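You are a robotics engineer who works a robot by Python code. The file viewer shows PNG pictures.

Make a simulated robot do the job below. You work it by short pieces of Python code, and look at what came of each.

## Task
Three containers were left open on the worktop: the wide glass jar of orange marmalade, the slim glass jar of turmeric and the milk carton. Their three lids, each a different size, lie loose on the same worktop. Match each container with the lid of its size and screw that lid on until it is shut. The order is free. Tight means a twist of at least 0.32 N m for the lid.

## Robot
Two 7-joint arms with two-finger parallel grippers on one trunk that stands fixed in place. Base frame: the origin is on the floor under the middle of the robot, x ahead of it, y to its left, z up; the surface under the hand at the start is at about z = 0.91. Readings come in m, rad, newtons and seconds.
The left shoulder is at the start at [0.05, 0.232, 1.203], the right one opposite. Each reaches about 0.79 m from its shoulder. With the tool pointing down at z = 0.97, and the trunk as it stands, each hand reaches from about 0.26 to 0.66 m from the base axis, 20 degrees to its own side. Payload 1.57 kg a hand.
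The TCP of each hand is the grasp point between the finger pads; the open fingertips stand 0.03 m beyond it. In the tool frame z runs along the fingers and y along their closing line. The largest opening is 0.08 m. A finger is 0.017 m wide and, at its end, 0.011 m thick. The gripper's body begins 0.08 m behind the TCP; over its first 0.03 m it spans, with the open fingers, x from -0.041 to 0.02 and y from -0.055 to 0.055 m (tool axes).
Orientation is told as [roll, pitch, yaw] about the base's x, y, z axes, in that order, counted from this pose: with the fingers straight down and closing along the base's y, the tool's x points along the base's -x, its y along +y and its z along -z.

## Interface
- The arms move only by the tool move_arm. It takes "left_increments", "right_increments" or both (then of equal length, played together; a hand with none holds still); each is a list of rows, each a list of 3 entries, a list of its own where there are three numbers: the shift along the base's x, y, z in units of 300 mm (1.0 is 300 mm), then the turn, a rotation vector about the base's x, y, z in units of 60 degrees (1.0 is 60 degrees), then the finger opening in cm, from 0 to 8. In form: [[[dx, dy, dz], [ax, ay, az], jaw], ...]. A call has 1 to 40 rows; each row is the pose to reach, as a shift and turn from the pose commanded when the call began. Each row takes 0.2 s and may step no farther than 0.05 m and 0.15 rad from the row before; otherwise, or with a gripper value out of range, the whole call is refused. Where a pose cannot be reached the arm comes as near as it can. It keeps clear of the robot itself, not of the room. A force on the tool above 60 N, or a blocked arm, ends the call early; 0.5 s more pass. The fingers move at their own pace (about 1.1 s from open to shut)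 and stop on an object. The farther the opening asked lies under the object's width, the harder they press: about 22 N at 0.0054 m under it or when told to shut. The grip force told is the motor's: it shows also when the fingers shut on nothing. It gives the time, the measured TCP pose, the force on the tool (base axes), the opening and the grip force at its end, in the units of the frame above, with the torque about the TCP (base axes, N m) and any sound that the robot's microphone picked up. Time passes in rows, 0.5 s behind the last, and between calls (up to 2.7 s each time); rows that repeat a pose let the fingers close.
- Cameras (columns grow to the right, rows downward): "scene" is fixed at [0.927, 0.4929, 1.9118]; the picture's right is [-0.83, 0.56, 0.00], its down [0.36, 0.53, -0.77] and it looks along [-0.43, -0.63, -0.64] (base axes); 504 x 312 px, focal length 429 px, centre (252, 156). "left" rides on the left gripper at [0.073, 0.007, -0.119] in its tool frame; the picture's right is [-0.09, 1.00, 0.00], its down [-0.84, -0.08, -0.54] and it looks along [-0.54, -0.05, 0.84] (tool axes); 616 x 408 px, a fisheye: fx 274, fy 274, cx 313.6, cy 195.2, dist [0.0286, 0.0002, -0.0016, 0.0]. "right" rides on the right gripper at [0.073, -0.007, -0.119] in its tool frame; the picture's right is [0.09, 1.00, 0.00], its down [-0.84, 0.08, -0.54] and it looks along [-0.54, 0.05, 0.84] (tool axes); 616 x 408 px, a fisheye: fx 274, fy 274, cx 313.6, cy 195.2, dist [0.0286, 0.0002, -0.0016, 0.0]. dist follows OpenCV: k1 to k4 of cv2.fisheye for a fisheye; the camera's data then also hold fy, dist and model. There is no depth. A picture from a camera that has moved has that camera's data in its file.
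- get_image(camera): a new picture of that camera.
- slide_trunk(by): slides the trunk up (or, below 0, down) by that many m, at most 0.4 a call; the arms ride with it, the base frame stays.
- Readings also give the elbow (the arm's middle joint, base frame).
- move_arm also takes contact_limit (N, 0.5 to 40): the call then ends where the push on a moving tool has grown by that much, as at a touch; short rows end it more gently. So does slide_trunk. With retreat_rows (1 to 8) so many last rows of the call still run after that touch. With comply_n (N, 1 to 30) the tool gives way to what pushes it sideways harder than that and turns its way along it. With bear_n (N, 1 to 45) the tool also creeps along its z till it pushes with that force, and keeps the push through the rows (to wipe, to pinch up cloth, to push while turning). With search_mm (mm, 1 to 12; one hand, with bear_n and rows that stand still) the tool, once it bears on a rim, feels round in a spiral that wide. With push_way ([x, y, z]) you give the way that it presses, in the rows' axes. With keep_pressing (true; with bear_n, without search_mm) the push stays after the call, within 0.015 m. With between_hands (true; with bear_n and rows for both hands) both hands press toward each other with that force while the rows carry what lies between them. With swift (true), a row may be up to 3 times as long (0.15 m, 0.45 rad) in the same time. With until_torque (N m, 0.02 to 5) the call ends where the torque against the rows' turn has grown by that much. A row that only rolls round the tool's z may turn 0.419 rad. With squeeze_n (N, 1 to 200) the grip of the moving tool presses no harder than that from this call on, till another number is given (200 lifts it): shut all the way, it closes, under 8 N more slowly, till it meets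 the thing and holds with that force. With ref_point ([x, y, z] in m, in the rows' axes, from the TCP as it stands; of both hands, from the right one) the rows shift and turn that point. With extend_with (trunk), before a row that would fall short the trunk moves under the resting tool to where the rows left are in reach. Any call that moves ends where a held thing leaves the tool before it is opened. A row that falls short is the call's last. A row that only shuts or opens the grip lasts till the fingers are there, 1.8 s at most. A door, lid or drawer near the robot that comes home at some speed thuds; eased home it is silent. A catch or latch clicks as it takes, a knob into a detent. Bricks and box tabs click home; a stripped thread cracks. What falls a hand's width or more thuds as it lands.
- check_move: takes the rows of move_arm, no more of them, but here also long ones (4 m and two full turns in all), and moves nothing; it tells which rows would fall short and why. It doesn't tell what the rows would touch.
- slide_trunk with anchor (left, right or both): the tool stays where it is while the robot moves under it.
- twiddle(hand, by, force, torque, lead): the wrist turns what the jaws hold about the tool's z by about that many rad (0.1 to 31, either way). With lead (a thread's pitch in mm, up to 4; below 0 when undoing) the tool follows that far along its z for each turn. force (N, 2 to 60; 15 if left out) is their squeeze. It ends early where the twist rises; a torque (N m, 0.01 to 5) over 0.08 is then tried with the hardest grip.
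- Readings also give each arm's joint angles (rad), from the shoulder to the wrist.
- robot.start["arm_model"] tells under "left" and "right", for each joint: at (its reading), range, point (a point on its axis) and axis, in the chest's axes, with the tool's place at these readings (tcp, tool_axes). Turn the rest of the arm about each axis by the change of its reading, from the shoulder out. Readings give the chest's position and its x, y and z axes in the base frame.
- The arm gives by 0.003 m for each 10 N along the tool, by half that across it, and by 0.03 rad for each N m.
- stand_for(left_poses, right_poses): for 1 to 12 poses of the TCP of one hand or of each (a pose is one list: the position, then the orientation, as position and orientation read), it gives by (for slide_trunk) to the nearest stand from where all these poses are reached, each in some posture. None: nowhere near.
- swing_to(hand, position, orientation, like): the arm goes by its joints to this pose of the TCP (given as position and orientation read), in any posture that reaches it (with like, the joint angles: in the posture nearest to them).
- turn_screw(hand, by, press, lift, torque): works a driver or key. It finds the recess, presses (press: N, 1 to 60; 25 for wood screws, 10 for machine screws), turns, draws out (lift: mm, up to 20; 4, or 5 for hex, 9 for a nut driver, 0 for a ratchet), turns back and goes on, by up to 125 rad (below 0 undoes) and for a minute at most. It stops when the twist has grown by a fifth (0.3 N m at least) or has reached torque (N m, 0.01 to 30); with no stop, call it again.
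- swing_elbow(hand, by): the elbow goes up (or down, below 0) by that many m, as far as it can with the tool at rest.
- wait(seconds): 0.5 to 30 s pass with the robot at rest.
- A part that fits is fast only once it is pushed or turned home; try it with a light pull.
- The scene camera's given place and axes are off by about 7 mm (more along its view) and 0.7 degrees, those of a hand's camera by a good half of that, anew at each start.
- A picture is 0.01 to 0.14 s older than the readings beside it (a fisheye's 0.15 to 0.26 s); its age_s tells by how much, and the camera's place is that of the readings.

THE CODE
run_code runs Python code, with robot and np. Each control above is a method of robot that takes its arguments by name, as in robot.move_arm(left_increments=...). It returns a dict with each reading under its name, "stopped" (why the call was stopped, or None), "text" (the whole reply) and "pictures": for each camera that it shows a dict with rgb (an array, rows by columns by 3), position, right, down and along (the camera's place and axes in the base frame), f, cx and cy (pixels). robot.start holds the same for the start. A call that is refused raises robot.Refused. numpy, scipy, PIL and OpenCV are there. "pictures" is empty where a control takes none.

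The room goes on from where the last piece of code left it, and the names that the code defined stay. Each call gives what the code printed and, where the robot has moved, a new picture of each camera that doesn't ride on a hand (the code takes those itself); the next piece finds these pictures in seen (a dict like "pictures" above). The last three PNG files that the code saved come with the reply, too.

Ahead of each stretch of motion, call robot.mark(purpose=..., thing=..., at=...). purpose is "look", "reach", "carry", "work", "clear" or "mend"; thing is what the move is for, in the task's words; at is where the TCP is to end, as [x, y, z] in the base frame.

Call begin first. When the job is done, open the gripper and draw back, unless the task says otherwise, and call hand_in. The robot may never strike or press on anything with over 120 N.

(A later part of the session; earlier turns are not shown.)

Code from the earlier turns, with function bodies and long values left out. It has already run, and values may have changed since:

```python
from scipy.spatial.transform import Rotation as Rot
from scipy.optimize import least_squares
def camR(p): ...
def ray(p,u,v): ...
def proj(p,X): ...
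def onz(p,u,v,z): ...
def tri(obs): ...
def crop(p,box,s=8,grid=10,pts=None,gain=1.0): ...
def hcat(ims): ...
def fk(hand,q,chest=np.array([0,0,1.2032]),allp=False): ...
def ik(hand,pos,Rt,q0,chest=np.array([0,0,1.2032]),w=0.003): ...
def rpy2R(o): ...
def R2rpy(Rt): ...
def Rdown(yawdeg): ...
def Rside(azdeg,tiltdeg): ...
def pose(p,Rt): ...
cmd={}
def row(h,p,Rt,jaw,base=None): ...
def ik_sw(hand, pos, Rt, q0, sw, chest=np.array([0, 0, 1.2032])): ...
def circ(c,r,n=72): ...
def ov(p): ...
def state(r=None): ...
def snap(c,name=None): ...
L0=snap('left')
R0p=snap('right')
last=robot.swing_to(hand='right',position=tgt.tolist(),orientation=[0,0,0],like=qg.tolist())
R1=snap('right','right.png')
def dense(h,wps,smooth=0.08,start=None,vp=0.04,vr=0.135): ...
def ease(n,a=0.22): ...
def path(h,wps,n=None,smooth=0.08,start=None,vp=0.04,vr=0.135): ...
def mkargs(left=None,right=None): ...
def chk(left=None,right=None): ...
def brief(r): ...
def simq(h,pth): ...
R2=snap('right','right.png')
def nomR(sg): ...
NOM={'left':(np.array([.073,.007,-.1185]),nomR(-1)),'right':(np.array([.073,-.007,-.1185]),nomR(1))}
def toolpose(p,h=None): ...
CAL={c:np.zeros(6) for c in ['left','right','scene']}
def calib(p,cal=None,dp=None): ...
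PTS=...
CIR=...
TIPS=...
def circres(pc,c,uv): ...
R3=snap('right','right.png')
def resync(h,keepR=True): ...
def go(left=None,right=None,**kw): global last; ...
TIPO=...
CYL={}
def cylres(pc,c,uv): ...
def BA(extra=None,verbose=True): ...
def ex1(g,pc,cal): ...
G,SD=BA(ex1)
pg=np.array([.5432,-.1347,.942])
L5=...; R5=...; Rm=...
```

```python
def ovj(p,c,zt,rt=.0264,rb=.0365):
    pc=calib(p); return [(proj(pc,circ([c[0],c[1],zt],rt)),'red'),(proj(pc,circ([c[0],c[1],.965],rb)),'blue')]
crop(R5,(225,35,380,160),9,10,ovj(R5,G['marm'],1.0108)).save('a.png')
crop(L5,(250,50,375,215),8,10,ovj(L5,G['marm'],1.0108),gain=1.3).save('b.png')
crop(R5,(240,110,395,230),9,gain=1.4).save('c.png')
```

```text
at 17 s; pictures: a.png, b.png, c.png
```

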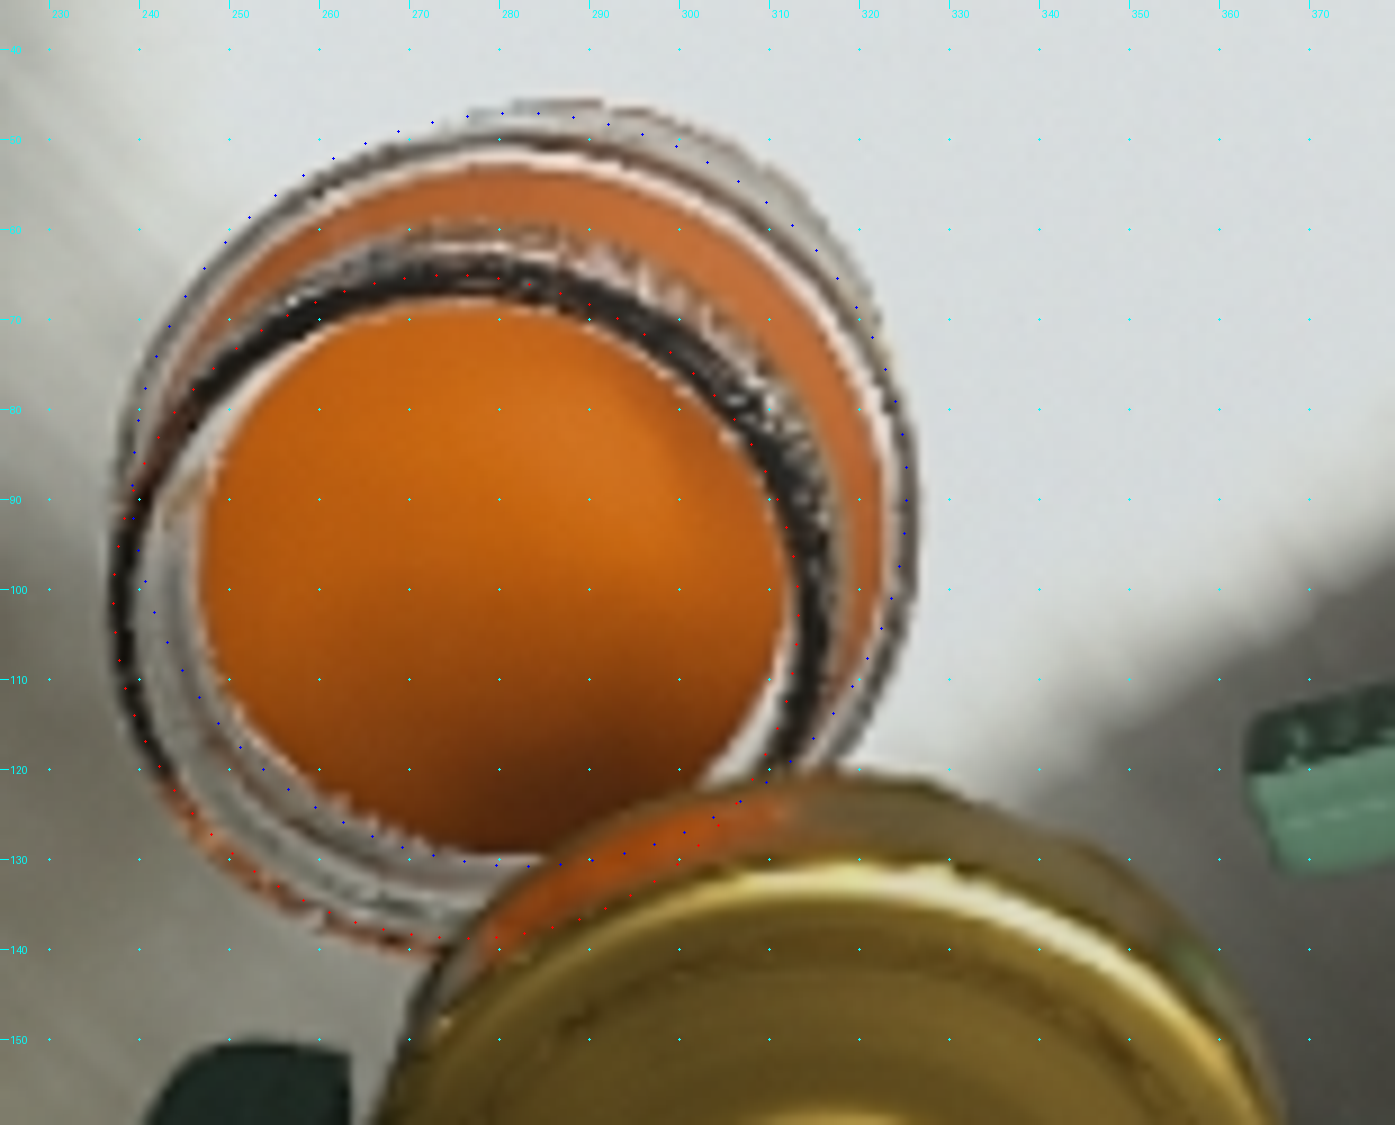

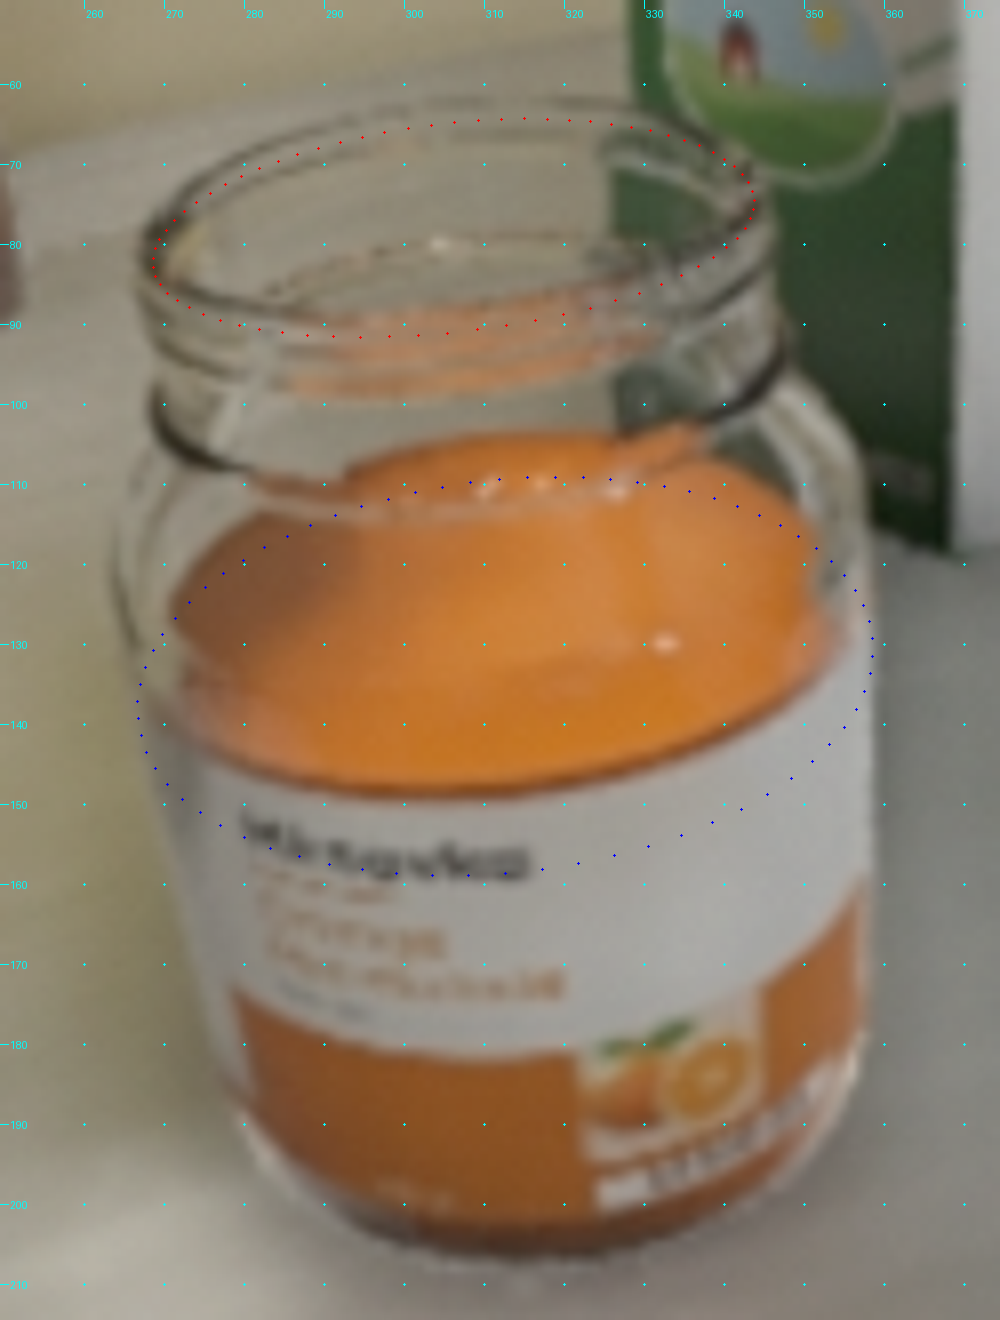

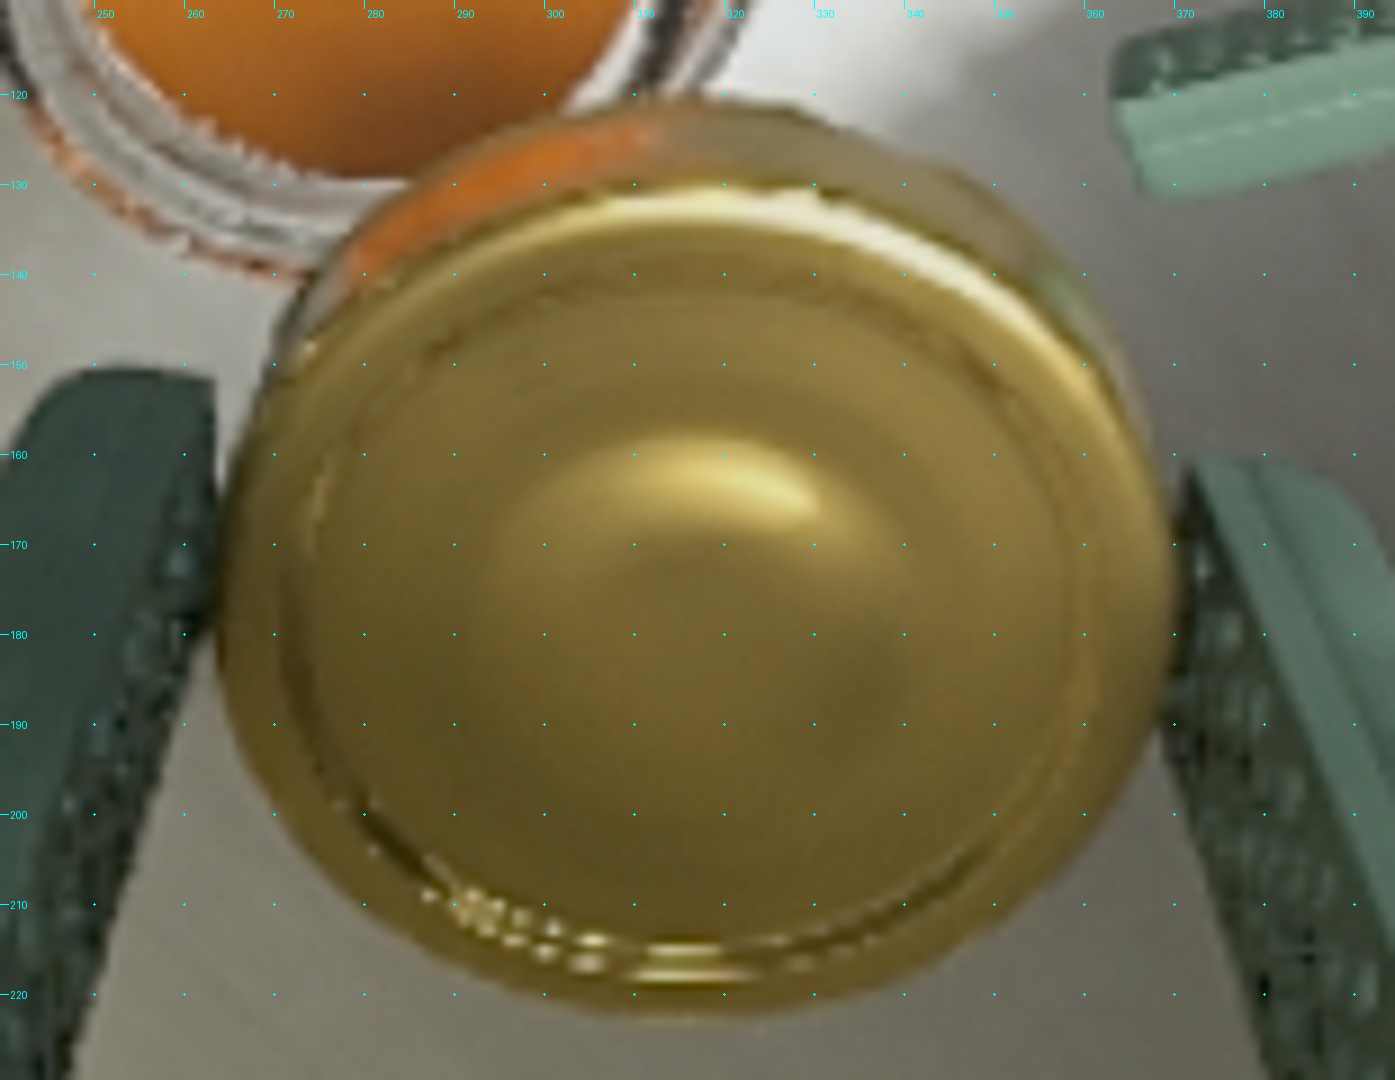

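```python
CIR['marm_top'][1].append((R5,[(238,103),(240.3,90),(247,78.3),(260,68.5),(275,65.5),(290,68.3),(302,76.5),(311,88.5),(314.3,102),(312,116),(241,117),(247,127),(256,134.5),(269,139.3)]))
CIR['marm_top'][1].append((L5,[(268.3,81),(271,76),(280,70),(295,64.7),(315,62.3),(330,64),(340,68.5),(343.5,73.5),(340,79),(328,84.5),(290,89.5),(275,87)]))
CYL['marm'][1].append((L5,[(264,123),(266.5,138),(269.7,152),(273.5,168),(358.3,120),(358.7,135),(358.7,150),(358.3,165)]))
PTS['barn'].append((L5,341.8,56.5)); PTS['lab1'].append((L5,278.5,172.5)); PTS['lab3'].append((L5,323,194.3)); PTS['c_base_r'].append((L5,368.3,118.7))
PTS['green'].append((R5,398.3,34.7)); PTS['c_base_r'].append((R5,176.7,66)); PTS['barn'].append((R5,133,119)); PTS['c_base_l'].append((R5,161.5,117)); PTS['c_tl'].append((R5,11.5,245.5))
TIPO.append(('right',R5,.0602,[(263.3,151.5),(np.nan,np.nan),(371.7,160.7),(np.nan,np.nan)]))
G,SD=BA(ex1); print(SD['marm'])
def fitc(obs,c0,fix={}):
    pcs=[(calib(p),uv) for p,uv in obs]
    s=least_squares(lambda c:np.r_[np.concatenate([circres(pc,c,uv) for pc,uv in pcs]),[(c[i]-v)/1e-4 for i,v in fix.items()]],c0,x_scale=.001)
    return s.x,np.sqrt((s.fun**2).mean())
uv=[(263.3,180),(370.3,176),(316,222.8),(270,200),(290,217.5),(343,216),(363,198),(290,136.8),(343,134.5)]
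c,e=fitc([(R5,uv)],[.53,-.305,1.068,.029],{3:G['gold_top'][3]}); print('lid',c,e,c[:3]-R5['tp'][0]-R5['dp'][:3])
c2,e=fitc([(R5,uv)],[.53,-.305,1.068,.029],{2:1.085-.942+G['gold_top'][2]}); print('lid',c2,e,c2[:3]-R5['tp'][0]-R5['dp'][:3])
pc=calib(L5); tp=R5['tp'][0]
crop(L5,(160,0,300,70),9,10,[(proj(pc,circ(tp+[0,0,-.032],.0295)),'red'),(proj(pc,circ(tp+[0,0,-.017],.0295)),'cyan')],gain=1.6).save('a.png')
```

```text
orange [ 0.3598 -0.3181  0.9278] [[0.2, 0.2], [-0.2, 0.4], [0.1, -0.2]]
green [ 0.4445 -0.2332  0.9227] [[0.1, -0.3], [-0.2, 0.2], [0.3, -0.1], [0.3, -0.0], [-0.3, 0.1]]
goldc [ 0.5437 -0.1345  0.9235] [[-0.3, -0.2], [-0.2, -0.1], [0.3, -0.1], [-0.0, -0.3], [0.0, -0.2], [0.0, 0.1]]
c_tl [ 0.5509 -0.485   1.1317] [[0.1, 0.1], [-0.3, 0.2], [0.2, 0.1], [-0.0, -0.1]]
c_tr [ 0.4896 -0.4561  1.1312] [[0.0, -0.3], [-0.1, -0.1], [0.1, 0.1]]
c_br [ 0.4619 -0.512   1.132 ] [[0.1, 0.4], [-0.3, 0.1]]
spout [ 0.5067 -0.4968  1.1437] [[0.0, 0.1], [-0.1, 0.0]]
c_base_l [ 0.5494 -0.4835  0.9102] [[-0.2, 0.0], [0.5, 0.2], [0.2, 0.4], [-0.3, -0.5]]
c_base_r [ 0.4911 -0.4578  0.9107] [[0.2, -0.2], [-0.0, 0.0], [0.2, 0.1], [0.2, 0.5], [-0.2, 0.2]]
barn [ 0.5277 -0.4717  0.9834] [[-0.3, 0.2], [0.6, -0.4], [0.3, -0.0], [-0.1, -0.3], [-0.3, -0.1]]
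logo [ 0.8042 -0.057   0.9323] [[-0.1, -0.1], [-0.1, -0.2], [0.1, 0.2]]
b1 [0.7866 1.1427 0.3635] [[-0.1, 0.1], [-0.2, 0.0], [0.2, -0.2], [0.2, 0.2]]
b2 [0.7166 1.219  0.3603] [[0.1, 0.2], [0.0, 0.2], [-0.1, 0.0], [-0.1, -0.4]]
f1 [0.5769 1.3095 0.1467] [[-0.2, 0.2], [0.0, -0.4], [0.2, 0.2]]
f2 [0.4758 1.3971 0.1535] [[-0.2, 0.1], [0.0, -0.1], [0.2, -0.0]]
lab1 [ 0.5219 -0.3019  0.9439] [[0.3, -0.4], [-0.4, 0.1], [-0.4, -0.2]]
lab2 [ 0.5212 -0.2996  0.9293] [[-0.1, -0.1], [0.1, 0.2]]
lab3 [ 0.486  -0.3045  0.9285] [[0.2, 0.1], [-0.4, -0.2], [-0.1, 0.1]]
gold_top [ 0.5435 -0.1345  0.9244  0.0293] [0.51, 0.19, 0.53]
gold_bot [ 0.5434 -0.1346  0.9095  0.0294] [0.28, 0.19, 0.14]
marm_top [ 0.5051 -0.335   1.0122  0.0265] [0.28, 0.51, 0.28, 0.32]
marm [ 0.5051 -0.335   0.0364] [0.61, 1.02, 0.34, 0.38]
tips right [[0.1, 0.4], [0.0, -0.3], [-0.0, 0.6], [-0.3, 0.5]] [-0.      0.001  -0.0017  0.    ]
tips left [[-0.1, -0.2], [0.5, -0.1], [-0.2, 0.3], [0.0, -0.0]] [-0.      0.001  -0.0017  0.    ]
tips right [[0.0, 0.0], [-0.0, -0.2], [0.3, -0.0], [-0.3, 0.1]] [-0.      0.001  -0.0017  0.    ]
tips right [[-0.4, -0.4], [0.0, 0.0], [0.6, -0.3], [0.0, 0.0]] [-0.      0.001  -0.0017  0.    ]
left [-0.0002  0.0035  0.001  -0.0072  0.0048  0.0075] [0.0003 0.0006 0.0009 0.0018 0.0015 0.0017]
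right [-0.0018 -0.003   0.006  -0.0019  0.0019  0.0001] [0.0003 0.0006 0.0008 0.0019 0.0016 0.0018]
scene [-0.0015  0.0003  0.017  -0.0071 -0.002   0.0028] [0.0043 0.0043 0.005  0.0033 0.0033 0.0047]
[0.0005 0.0005 0.0002]
lid [ 0.5314 -0.3049  1.067   0.0293] 0.5276325482246728 [ 0.0018 -0.     -0.0177]
lid [ 0.5312 -0.3049  1.0674  0.0293] 0.5276746379056761 [ 0.0016 -0.     -0.0173]
at 17 s; pictures: a.png
```

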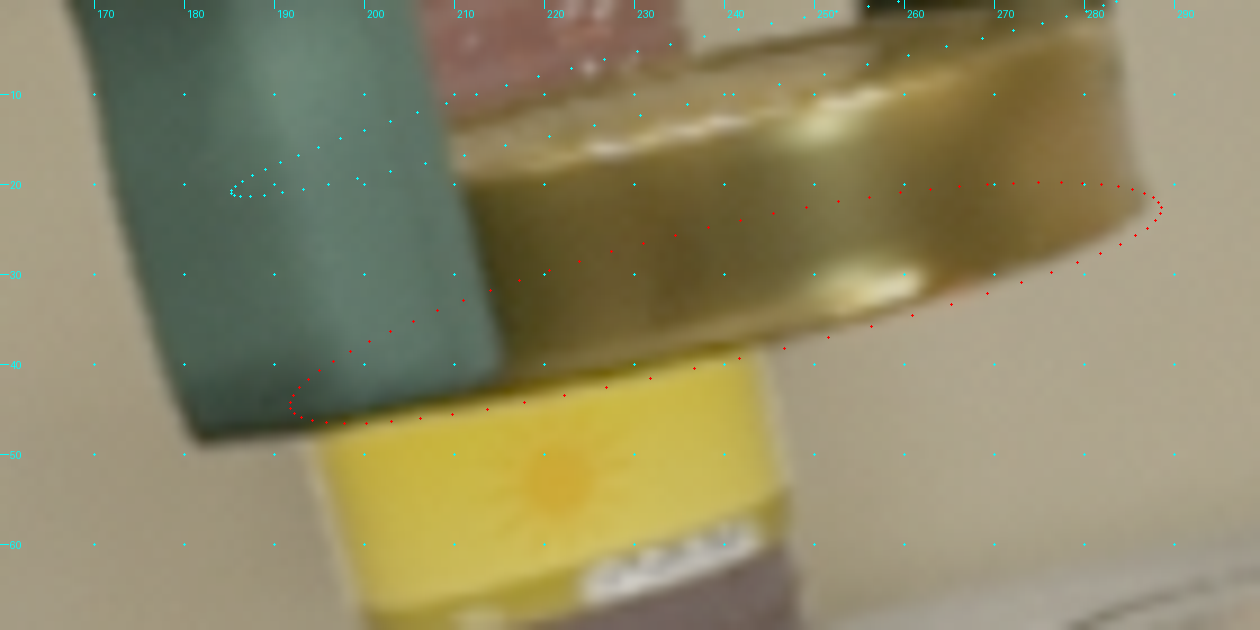

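```python
pm=np.array([.5051,-.335,.966])
pl=path('left',[(pm-0.008*Rm[:,2],Rm,8)],n=8)
pr=path('right',[([.510,-.328,1.07],Rdown(0),0),([.5039,-.335,1.056],Rdown(0),0)],n=8)
robot.mark(purpose='reach',thing='marmalade jar',at=(pm-0.008*Rm[:,2]).tolist())
if chk(pl,pr): go(pl,pr)
R6=snap('right','right.png'); L6=snap('left','left.png')
print(toolpose(L6)[0]-cmd['left'][0], Rot.from_matrix(toolpose(L6)[1]@Rm.T).as_rotvec())
```

```text
check: every row is in reach
t 19.0 stopped: None chest [-0.0008, -0.0004, 1.2046]
  left [0.5018, -0.3279, 0.9682] [-0.004, 1.36, 2.018] F [-0.8, 0.1, 0.1] T [-0.01, -0.02, -0.02] w 0.0797 0.1 q [1.166, -0.393, -1.749, 0.723, 2.03, 0.098, 2.454]
  right [0.5037, -0.3346, 1.0547] [0.001, -0.001, -0.002] F [0.6, 0.8, 0.3] T [0.0, 0.0, 0.03] w 0.0602 22.0 q [1.941, 0.883, -1.937, 1.405, -1.332, 1.534, -2.667]
  * left joints allow a turn about the tool's z of : [5.76, -1.571]
  * right joints allow a turn about the tool's z of : [5.76, -0.349]
[-0.0002 -0.0003  0.0005] [ 0.0014 -0.0006 -0.0024]
at 19 s; pictures: scene, right.png, left.png
```

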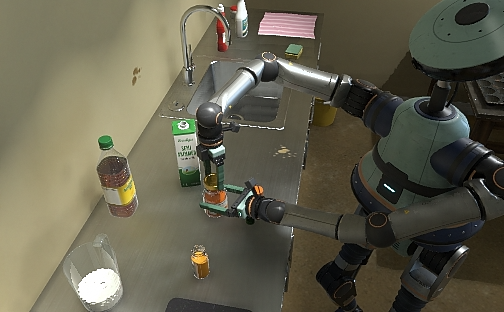

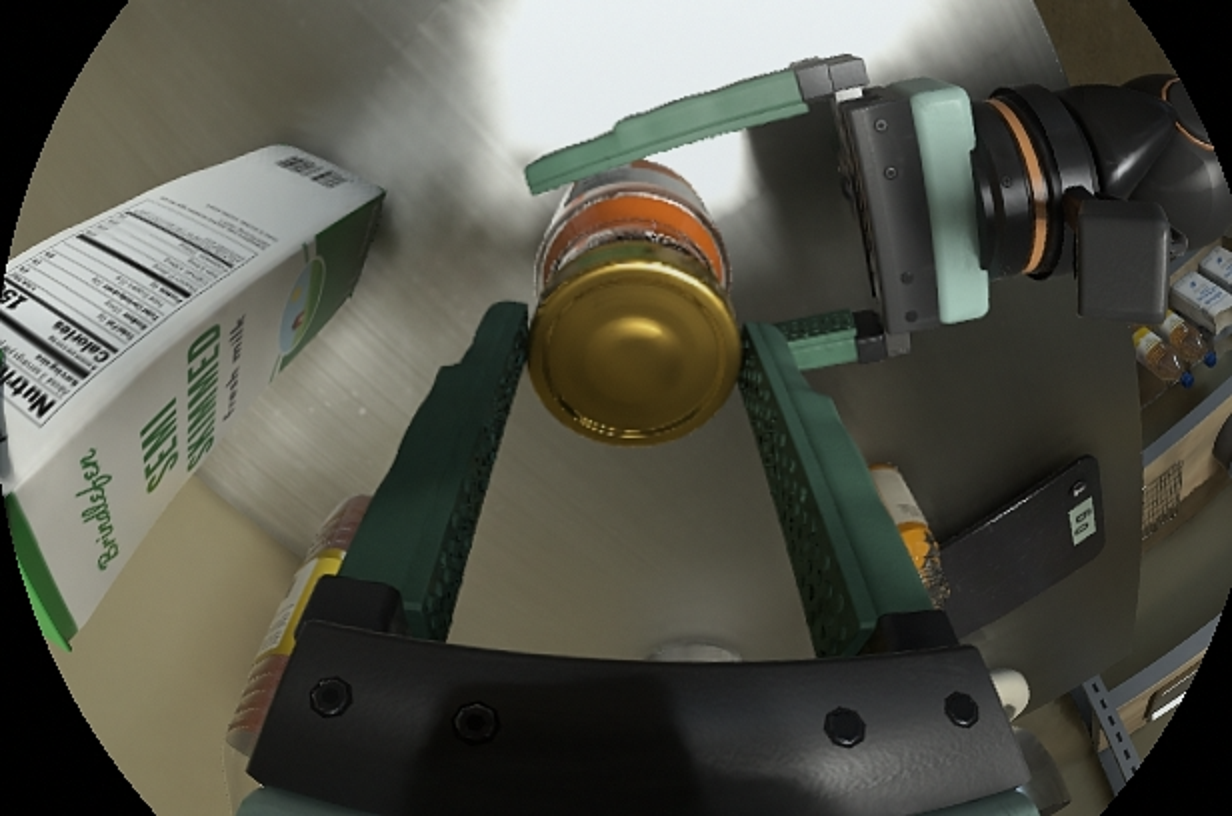

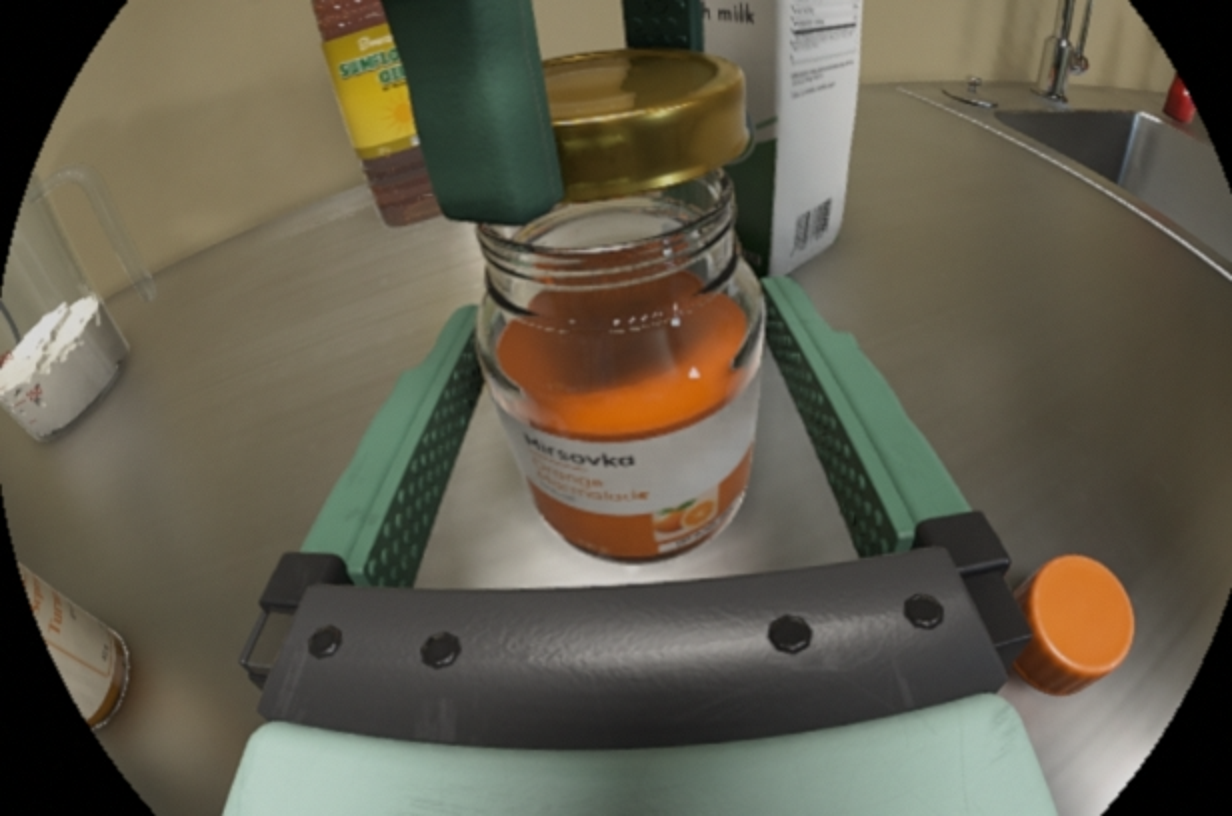

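```python
go(left=[(cmd['left'][0],cmd['left'][1],0.0)])
R7=snap('right'); L7=snap('left'); S7=snap('scene')
pc=calib(L7); tp=toolpose(R7)[0]; print(tp)
crop(L7,(185,10,400,230),6,10,[(proj(pc,circ(tp+[0.0012,0,-.0315],.0295)),'red'),(proj(pc,circ(tp+[0.0012,0,-.0175],.0293)),'cyan'),(proj(pc,circ(G['marm_top'][:3],.0265)),'yellow'),(proj(pc,circ([.5051,-.335,.965],.0364)),'blue')],gain=1.4).save('a.png')
def cambox(p,h,hw=.021,dep=.023):
    tp,Rt=toolpose(p,h); t0,Rn=NOM[h]; o=[]
    for s in np.linspace(-1,1,15):
        for a in (-1,1):
            for b in (0,-dep): o+= [[s*hw,a*hw,b],[a*hw,s*hw,b]]
            for b in (-1,1): o+=[[a*hw,b*hw,-dep*(s+1)/2]]
    return np.array([tp+Rt@(t0+Rn@np.array(v)) for v in o])
crop(R7,(440,20,616,200),6,10,[(proj(calib(R7),cambox(R7,'left')),'red')],gain=1.4).save('b.png')
crop(S7,(165,95,305,235),8,10,[(proj(calib(S7),cambox(S7,'left')),'red'),(proj(calib(S7),cambox(S7,'right')),'red')],gain=1.4).save('c.png')
```

```text
t 20.0 stopped: None chest [-0.0009, -0.0005, 1.2046]
  left [0.5021, -0.3277, 0.9674] [-0.004, 1.36, 2.018] F [-0.3, 0.2, -0.5] T [0.02, -0.01, -0.02] w 0.0707 21.6 q [1.164, -0.391, -1.745, 0.724, 2.028, 0.096, 2.454]
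  right [0.5039, -0.3345, 1.0551] [0.001, -0.002, -0.002] F [-0.6, 0.3, 0.2] T [0.04, 0.01, 0.02] w 0.0602 21.5 q [1.941, 0.881, -1.937, 1.405, -1.332, 1.534, -2.667]
  * left_mean force : [0.22, 0.06, -0.04]
  * right_mean force : [0.09, -0.07, -0.39]
  * left joints allow a turn about the tool's z of : [5.76, -1.571]
[ 0.5032 -0.3346  1.0558]
at 20 s; pictures: scene, a.png, b.png, c.png
```

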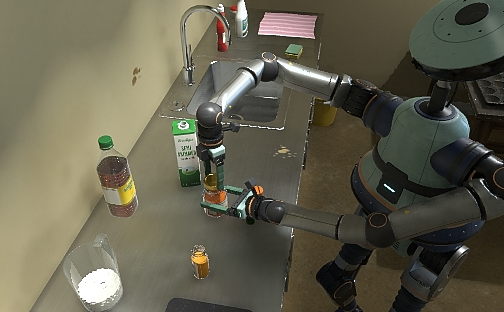

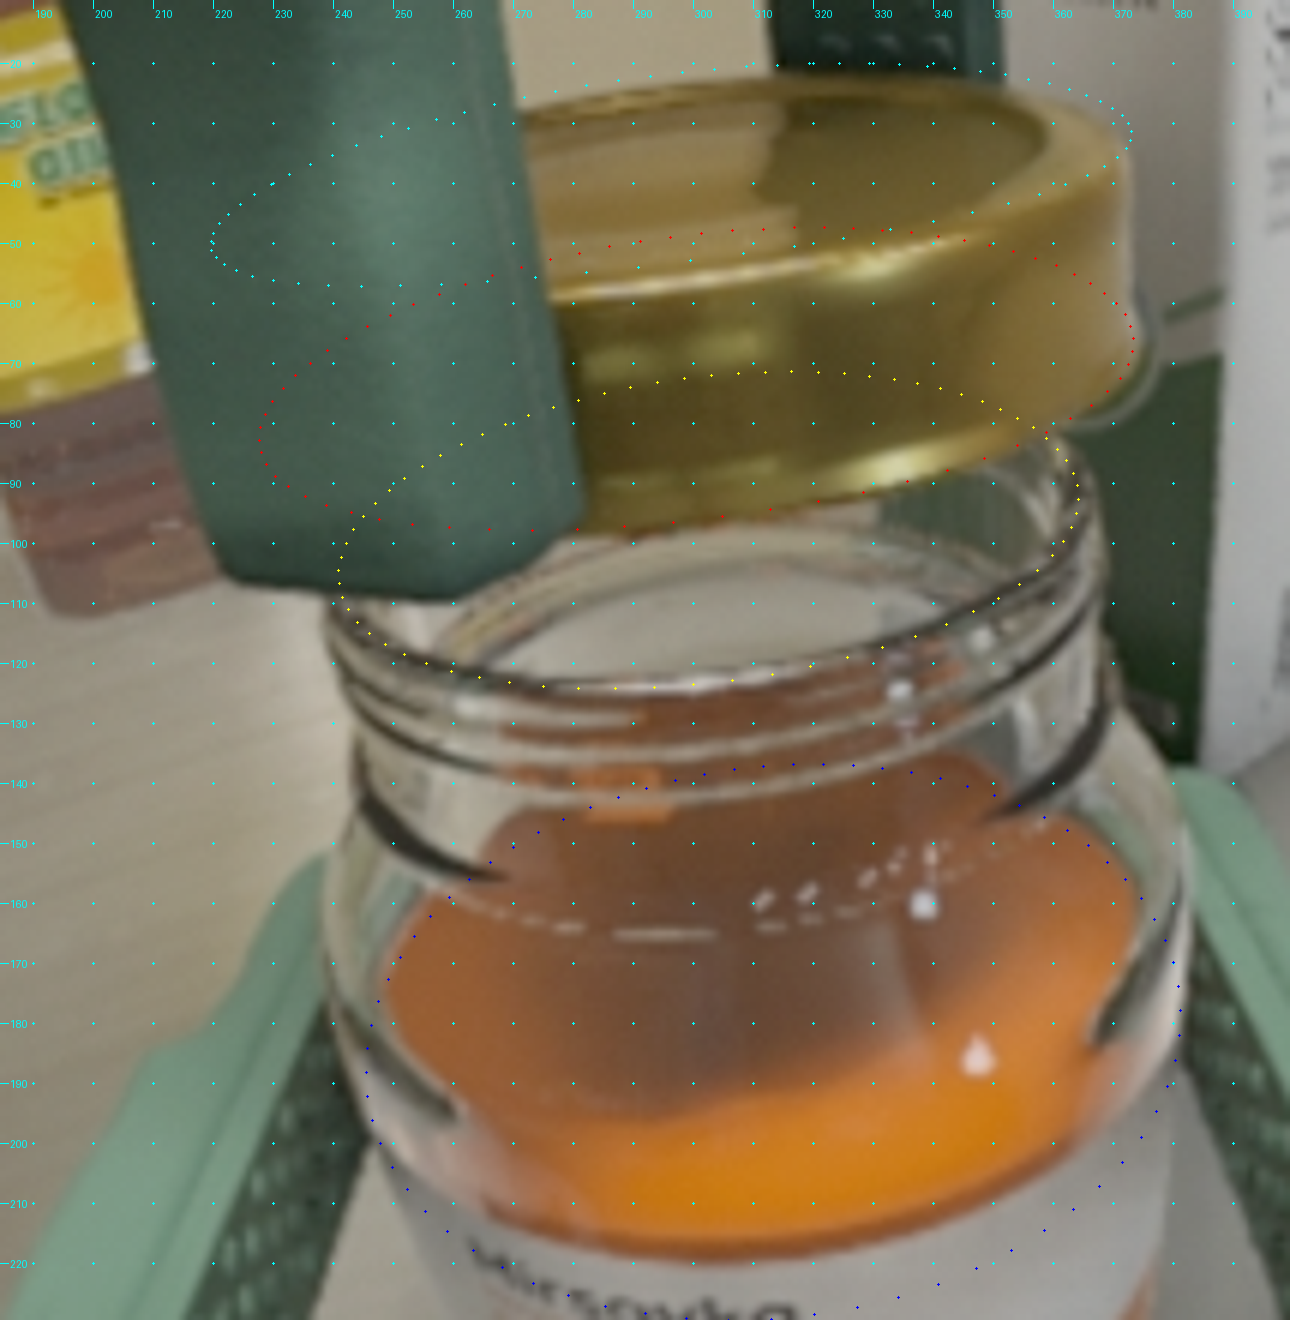

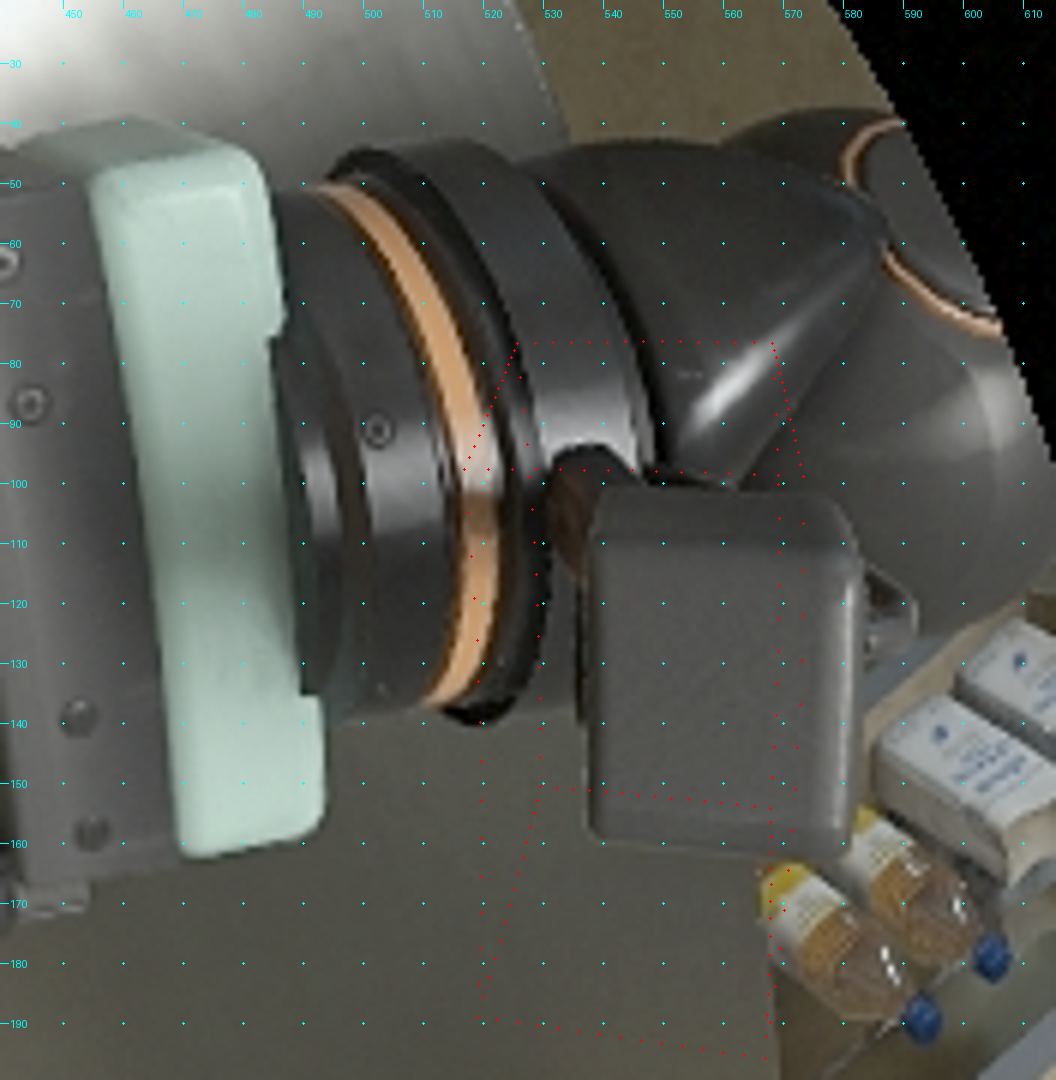

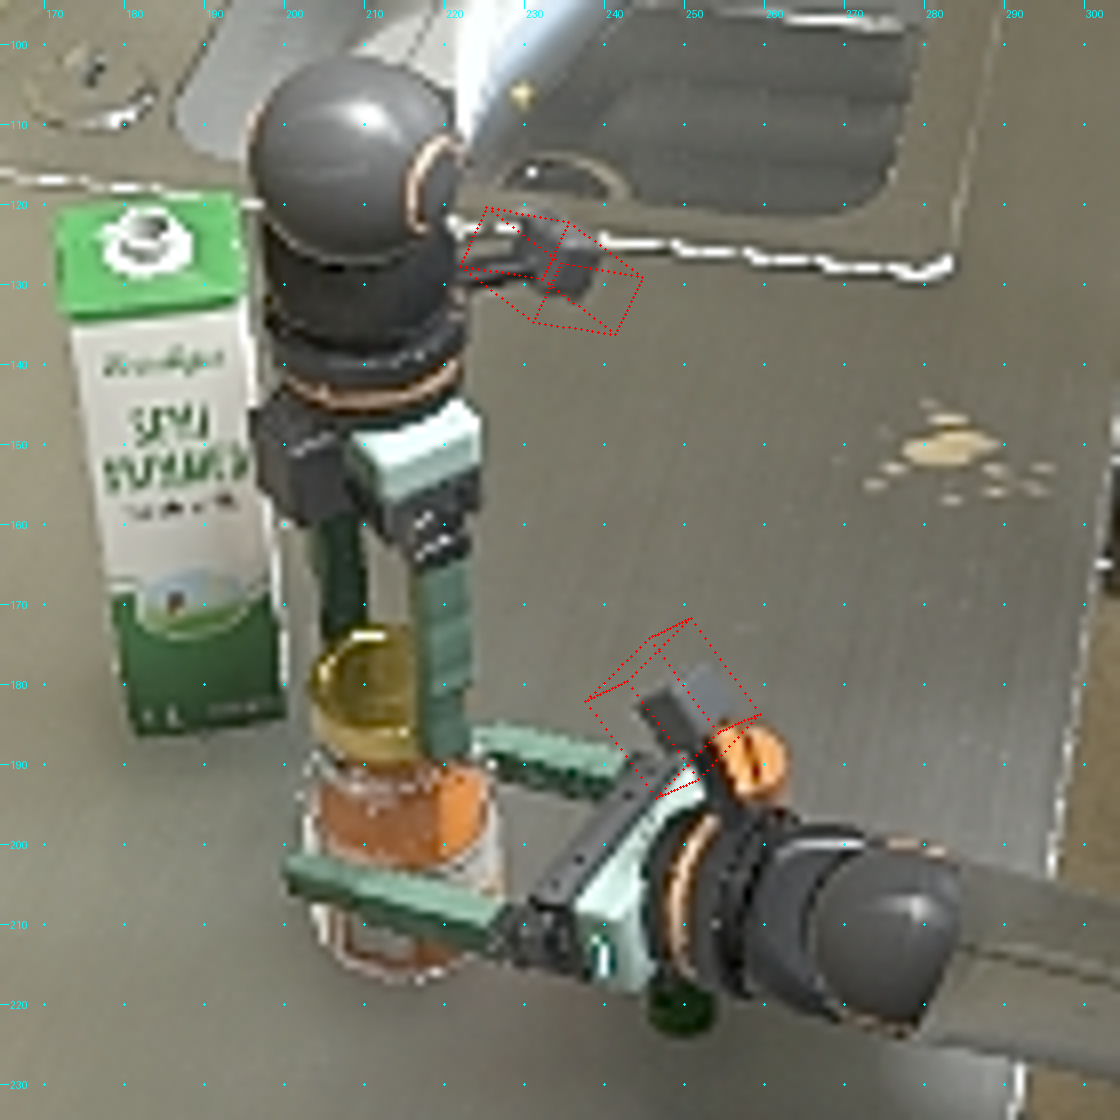

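```python
robot.mark(purpose='carry',thing='gold lid onto the marmalade jar',at=[.5044,-.3352,1.037])
x,y=.5044,-.3352
pr=[([x,y,z],Rdown(0),0) for z in [1.053,1.049,1.046]+list(np.arange(1.0445,1.028,-.0015))]
go(right=pr,contact_limit=4)
R8=snap('right'); L8=snap('left')
crop(L8,(185,10,400,230),5,10,gain=1.4).save('a.png'); print(cmd['right'][0])
```

```text
t 22.7 stopped: stopped in row 11 (right hand): the force on the tool changed by as much as was asked; the commanded pose now lies on the row's line, as far along as the tool got chest [-0.0009, -0.0005, 1.2046]
  left [0.5019, -0.3278, 0.9674] [-0.004, 1.362, 2.018] F [-0.1, -0.9, -0.5] T [-0.04, 0.01, 0.0] w 0.0707 22.0 q [1.164, -0.391, -1.744, 0.724, 2.026, 0.098, 2.454]
  right [0.5034, -0.3355, 1.0375] [0.001, -0.002, -0.002] F [-1.0, 0.7, 0.7] T [0.03, 0.05, 0.01] w 0.0602 22.1 q [1.906, 0.89, -1.941, 1.417, -1.349, 1.497, -2.66]
  * right joints allow a turn about the tool's z of : [5.76, -0.349]
  * stopped in row 11 (right hand) : the force on the tool changed by as much as was asked; the commanded pose now lies on the row's line, as far along as the tool got
[ 0.5029 -0.3355  1.0377]
at 23 s; pictures: scene, a.png
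```

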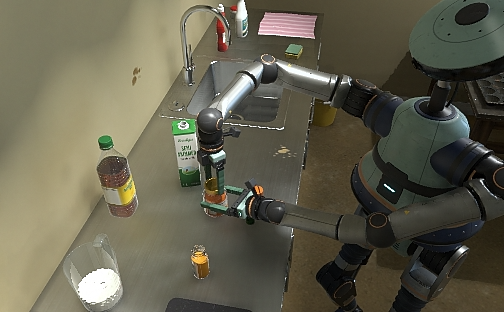

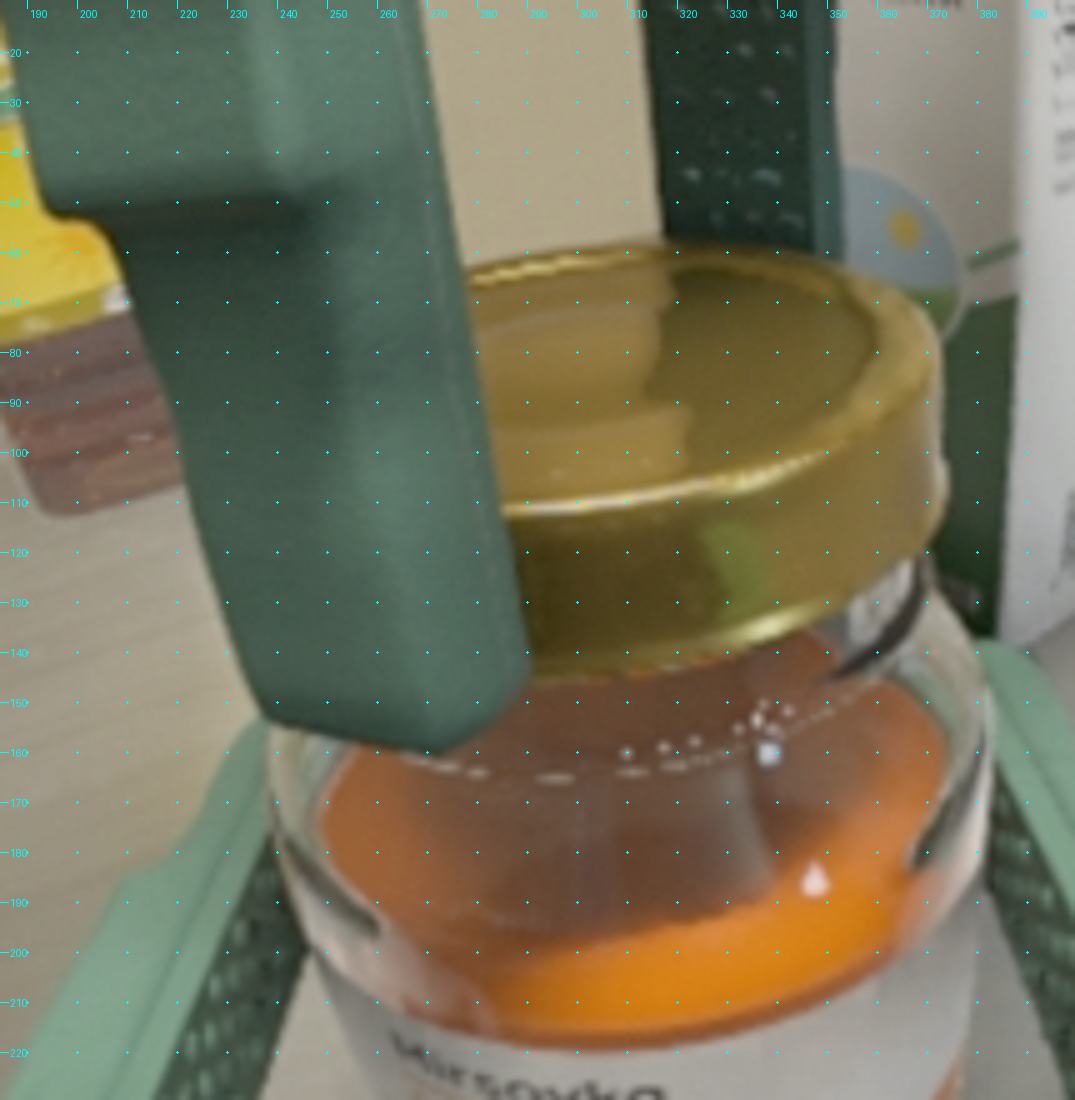

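```python
cmd['right']=[np.array([.5044,-.3352,1.0373]),Rdown(0),0]
def turnpath(angs,off_tool=np.zeros(3),jaw=0,dz=0):
    p0,Rt,_=cmd['right']; C=p0+Rt@off_tool; o=[]
    for a in angs:
        Rn=Rot.from_rotvec([0,0,-a]).as_matrix()@Rt
        o.append((C-Rn@off_tool+[0,0,dz*a/angs[-1]],Rn,jaw))
    return o
offG=np.array([-.0011,0,0])
robot.mark(purpose='work',thing='gold lid on the marmalade jar',at=[.5044,-.3352,1.034])
go(right=turnpath(np.linspace(0,5.45,33)[1:],offG),bear_n=6,until_torque=0.2)
R9=snap('right','right.png'); L9=snap('left')
crop(L9,(185,10,400,290),4,10,gain=1.4).save('a.png'); print(cmd['right'][0])
```

```text
t 28.6 stopped: stopped in row 28 (right hand): the torque grew by the amount asked; the commanded pose is now the measured one chest [-0.0011, -0.0005, 1.2046]
  left [0.5018, -0.3279, 0.9675] [-0.003, 1.361, 2.018] F [-2.6, -0.1, 1.6] T [-0.1, 0.02, 0.28] w 0.0706 20.9 q [1.162, -0.393, -1.745, 0.723, 2.028, 0.098, 2.452]
  right [0.5059, -0.3361, 1.0346] [0.001, 0.006, 1.868] F [2.0, 0.0, 1.1] T [0.0, 0.02, -0.34] w 0.0602 21.6 q [1.937, 0.871, -2.007, 1.403, -1.319, 1.466, 1.742]
  * right joints allow a turn about the tool's z of : [1.222, -4.712]
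  * stopped in row 28 (right hand) : the torque grew by the amount asked; the commanded pose is now the measured one
[ 0.5051 -0.3362  1.0346]
at 29 s; pictures: scene, right.png, a.png
```

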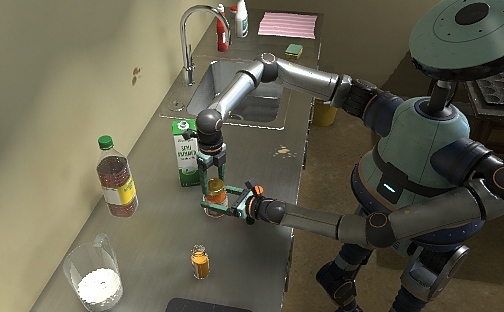

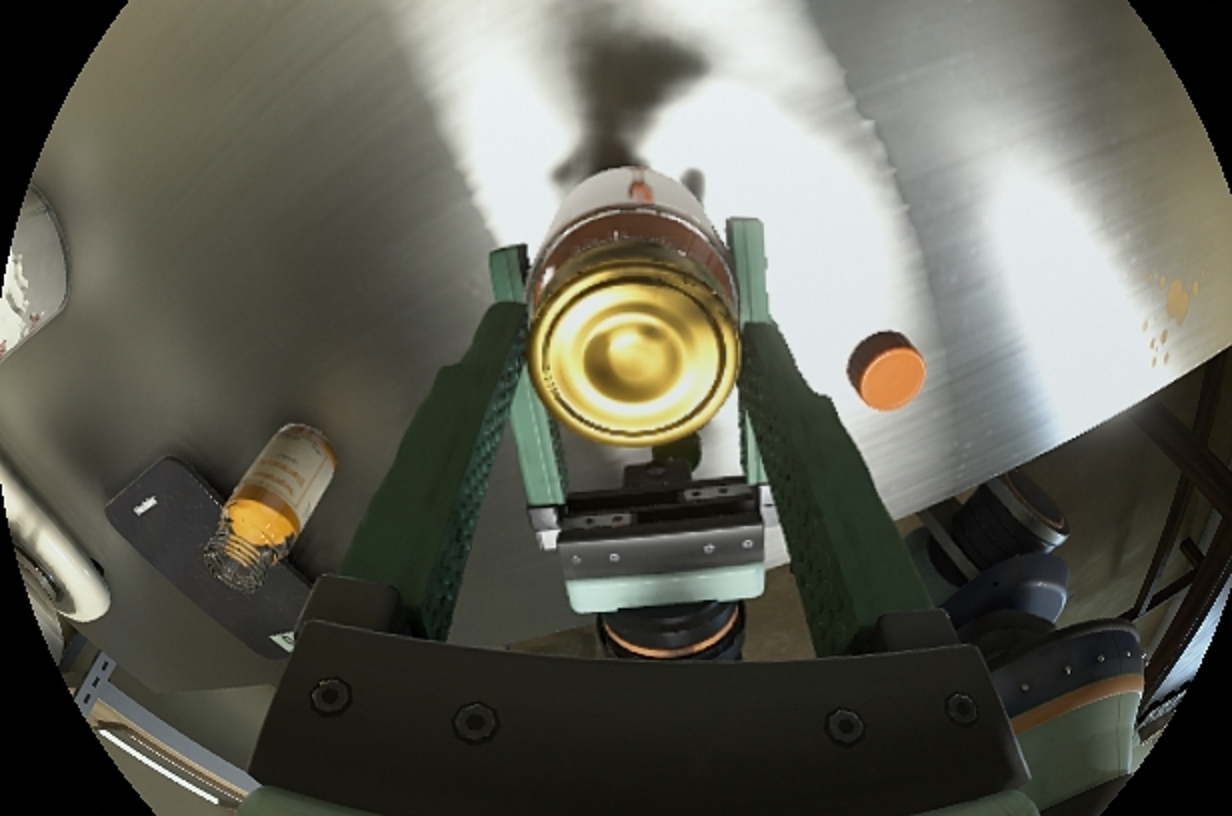

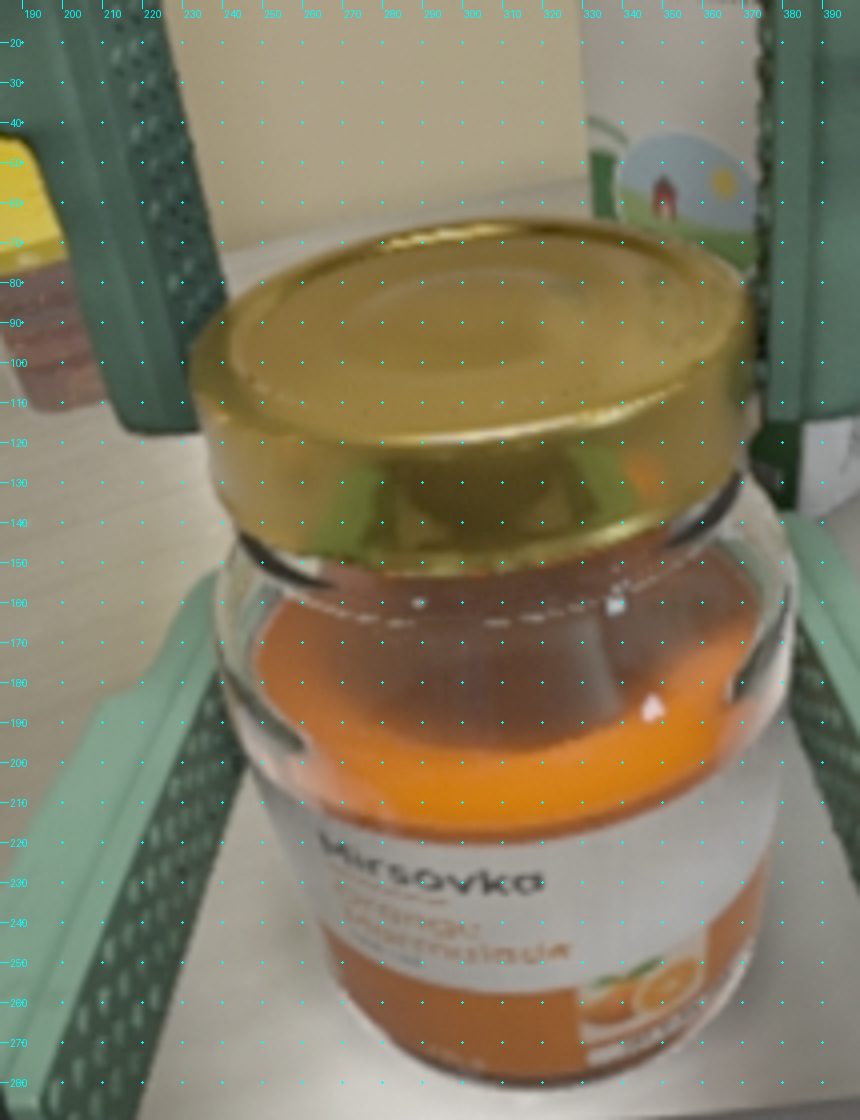

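```python
go(right=turnpath(np.linspace(0,0.2,7)[1:],offG),until_torque=1.0)
L10=snap('left')
crop(L10,(185,10,400,290),4,10,gain=1.4).save('a.png'); print(cmd['right'][0])
```

```text
t 30.8 stopped: None chest [-0.0007, -0.0007, 1.2046]
  left [0.5007, -0.3254, 0.9687] [0.003, 1.356, 2.006] F [5.3, -2.4, 0.2] T [-0.04, 0.1, -0.54] w 0.0706 21.3 q [1.152, -0.372, -1.703, 0.745, 1.977, 0.065, 2.456]
  right [0.5047, -0.3346, 1.0348] [0.004, 0.0, 1.709] F [-3.9, 1.6, 1.5] T [0.12, 0.16, 0.54] w 0.0602 21.9 q [1.939, 0.869, -2.009, 1.405, -1.311, 1.47, 1.902]
  * right joints allow a turn about the tool's z of : [1.047, -4.887]
[ 0.5049 -0.3363  1.0346]
at 31 s; pictures: scene, a.png
```

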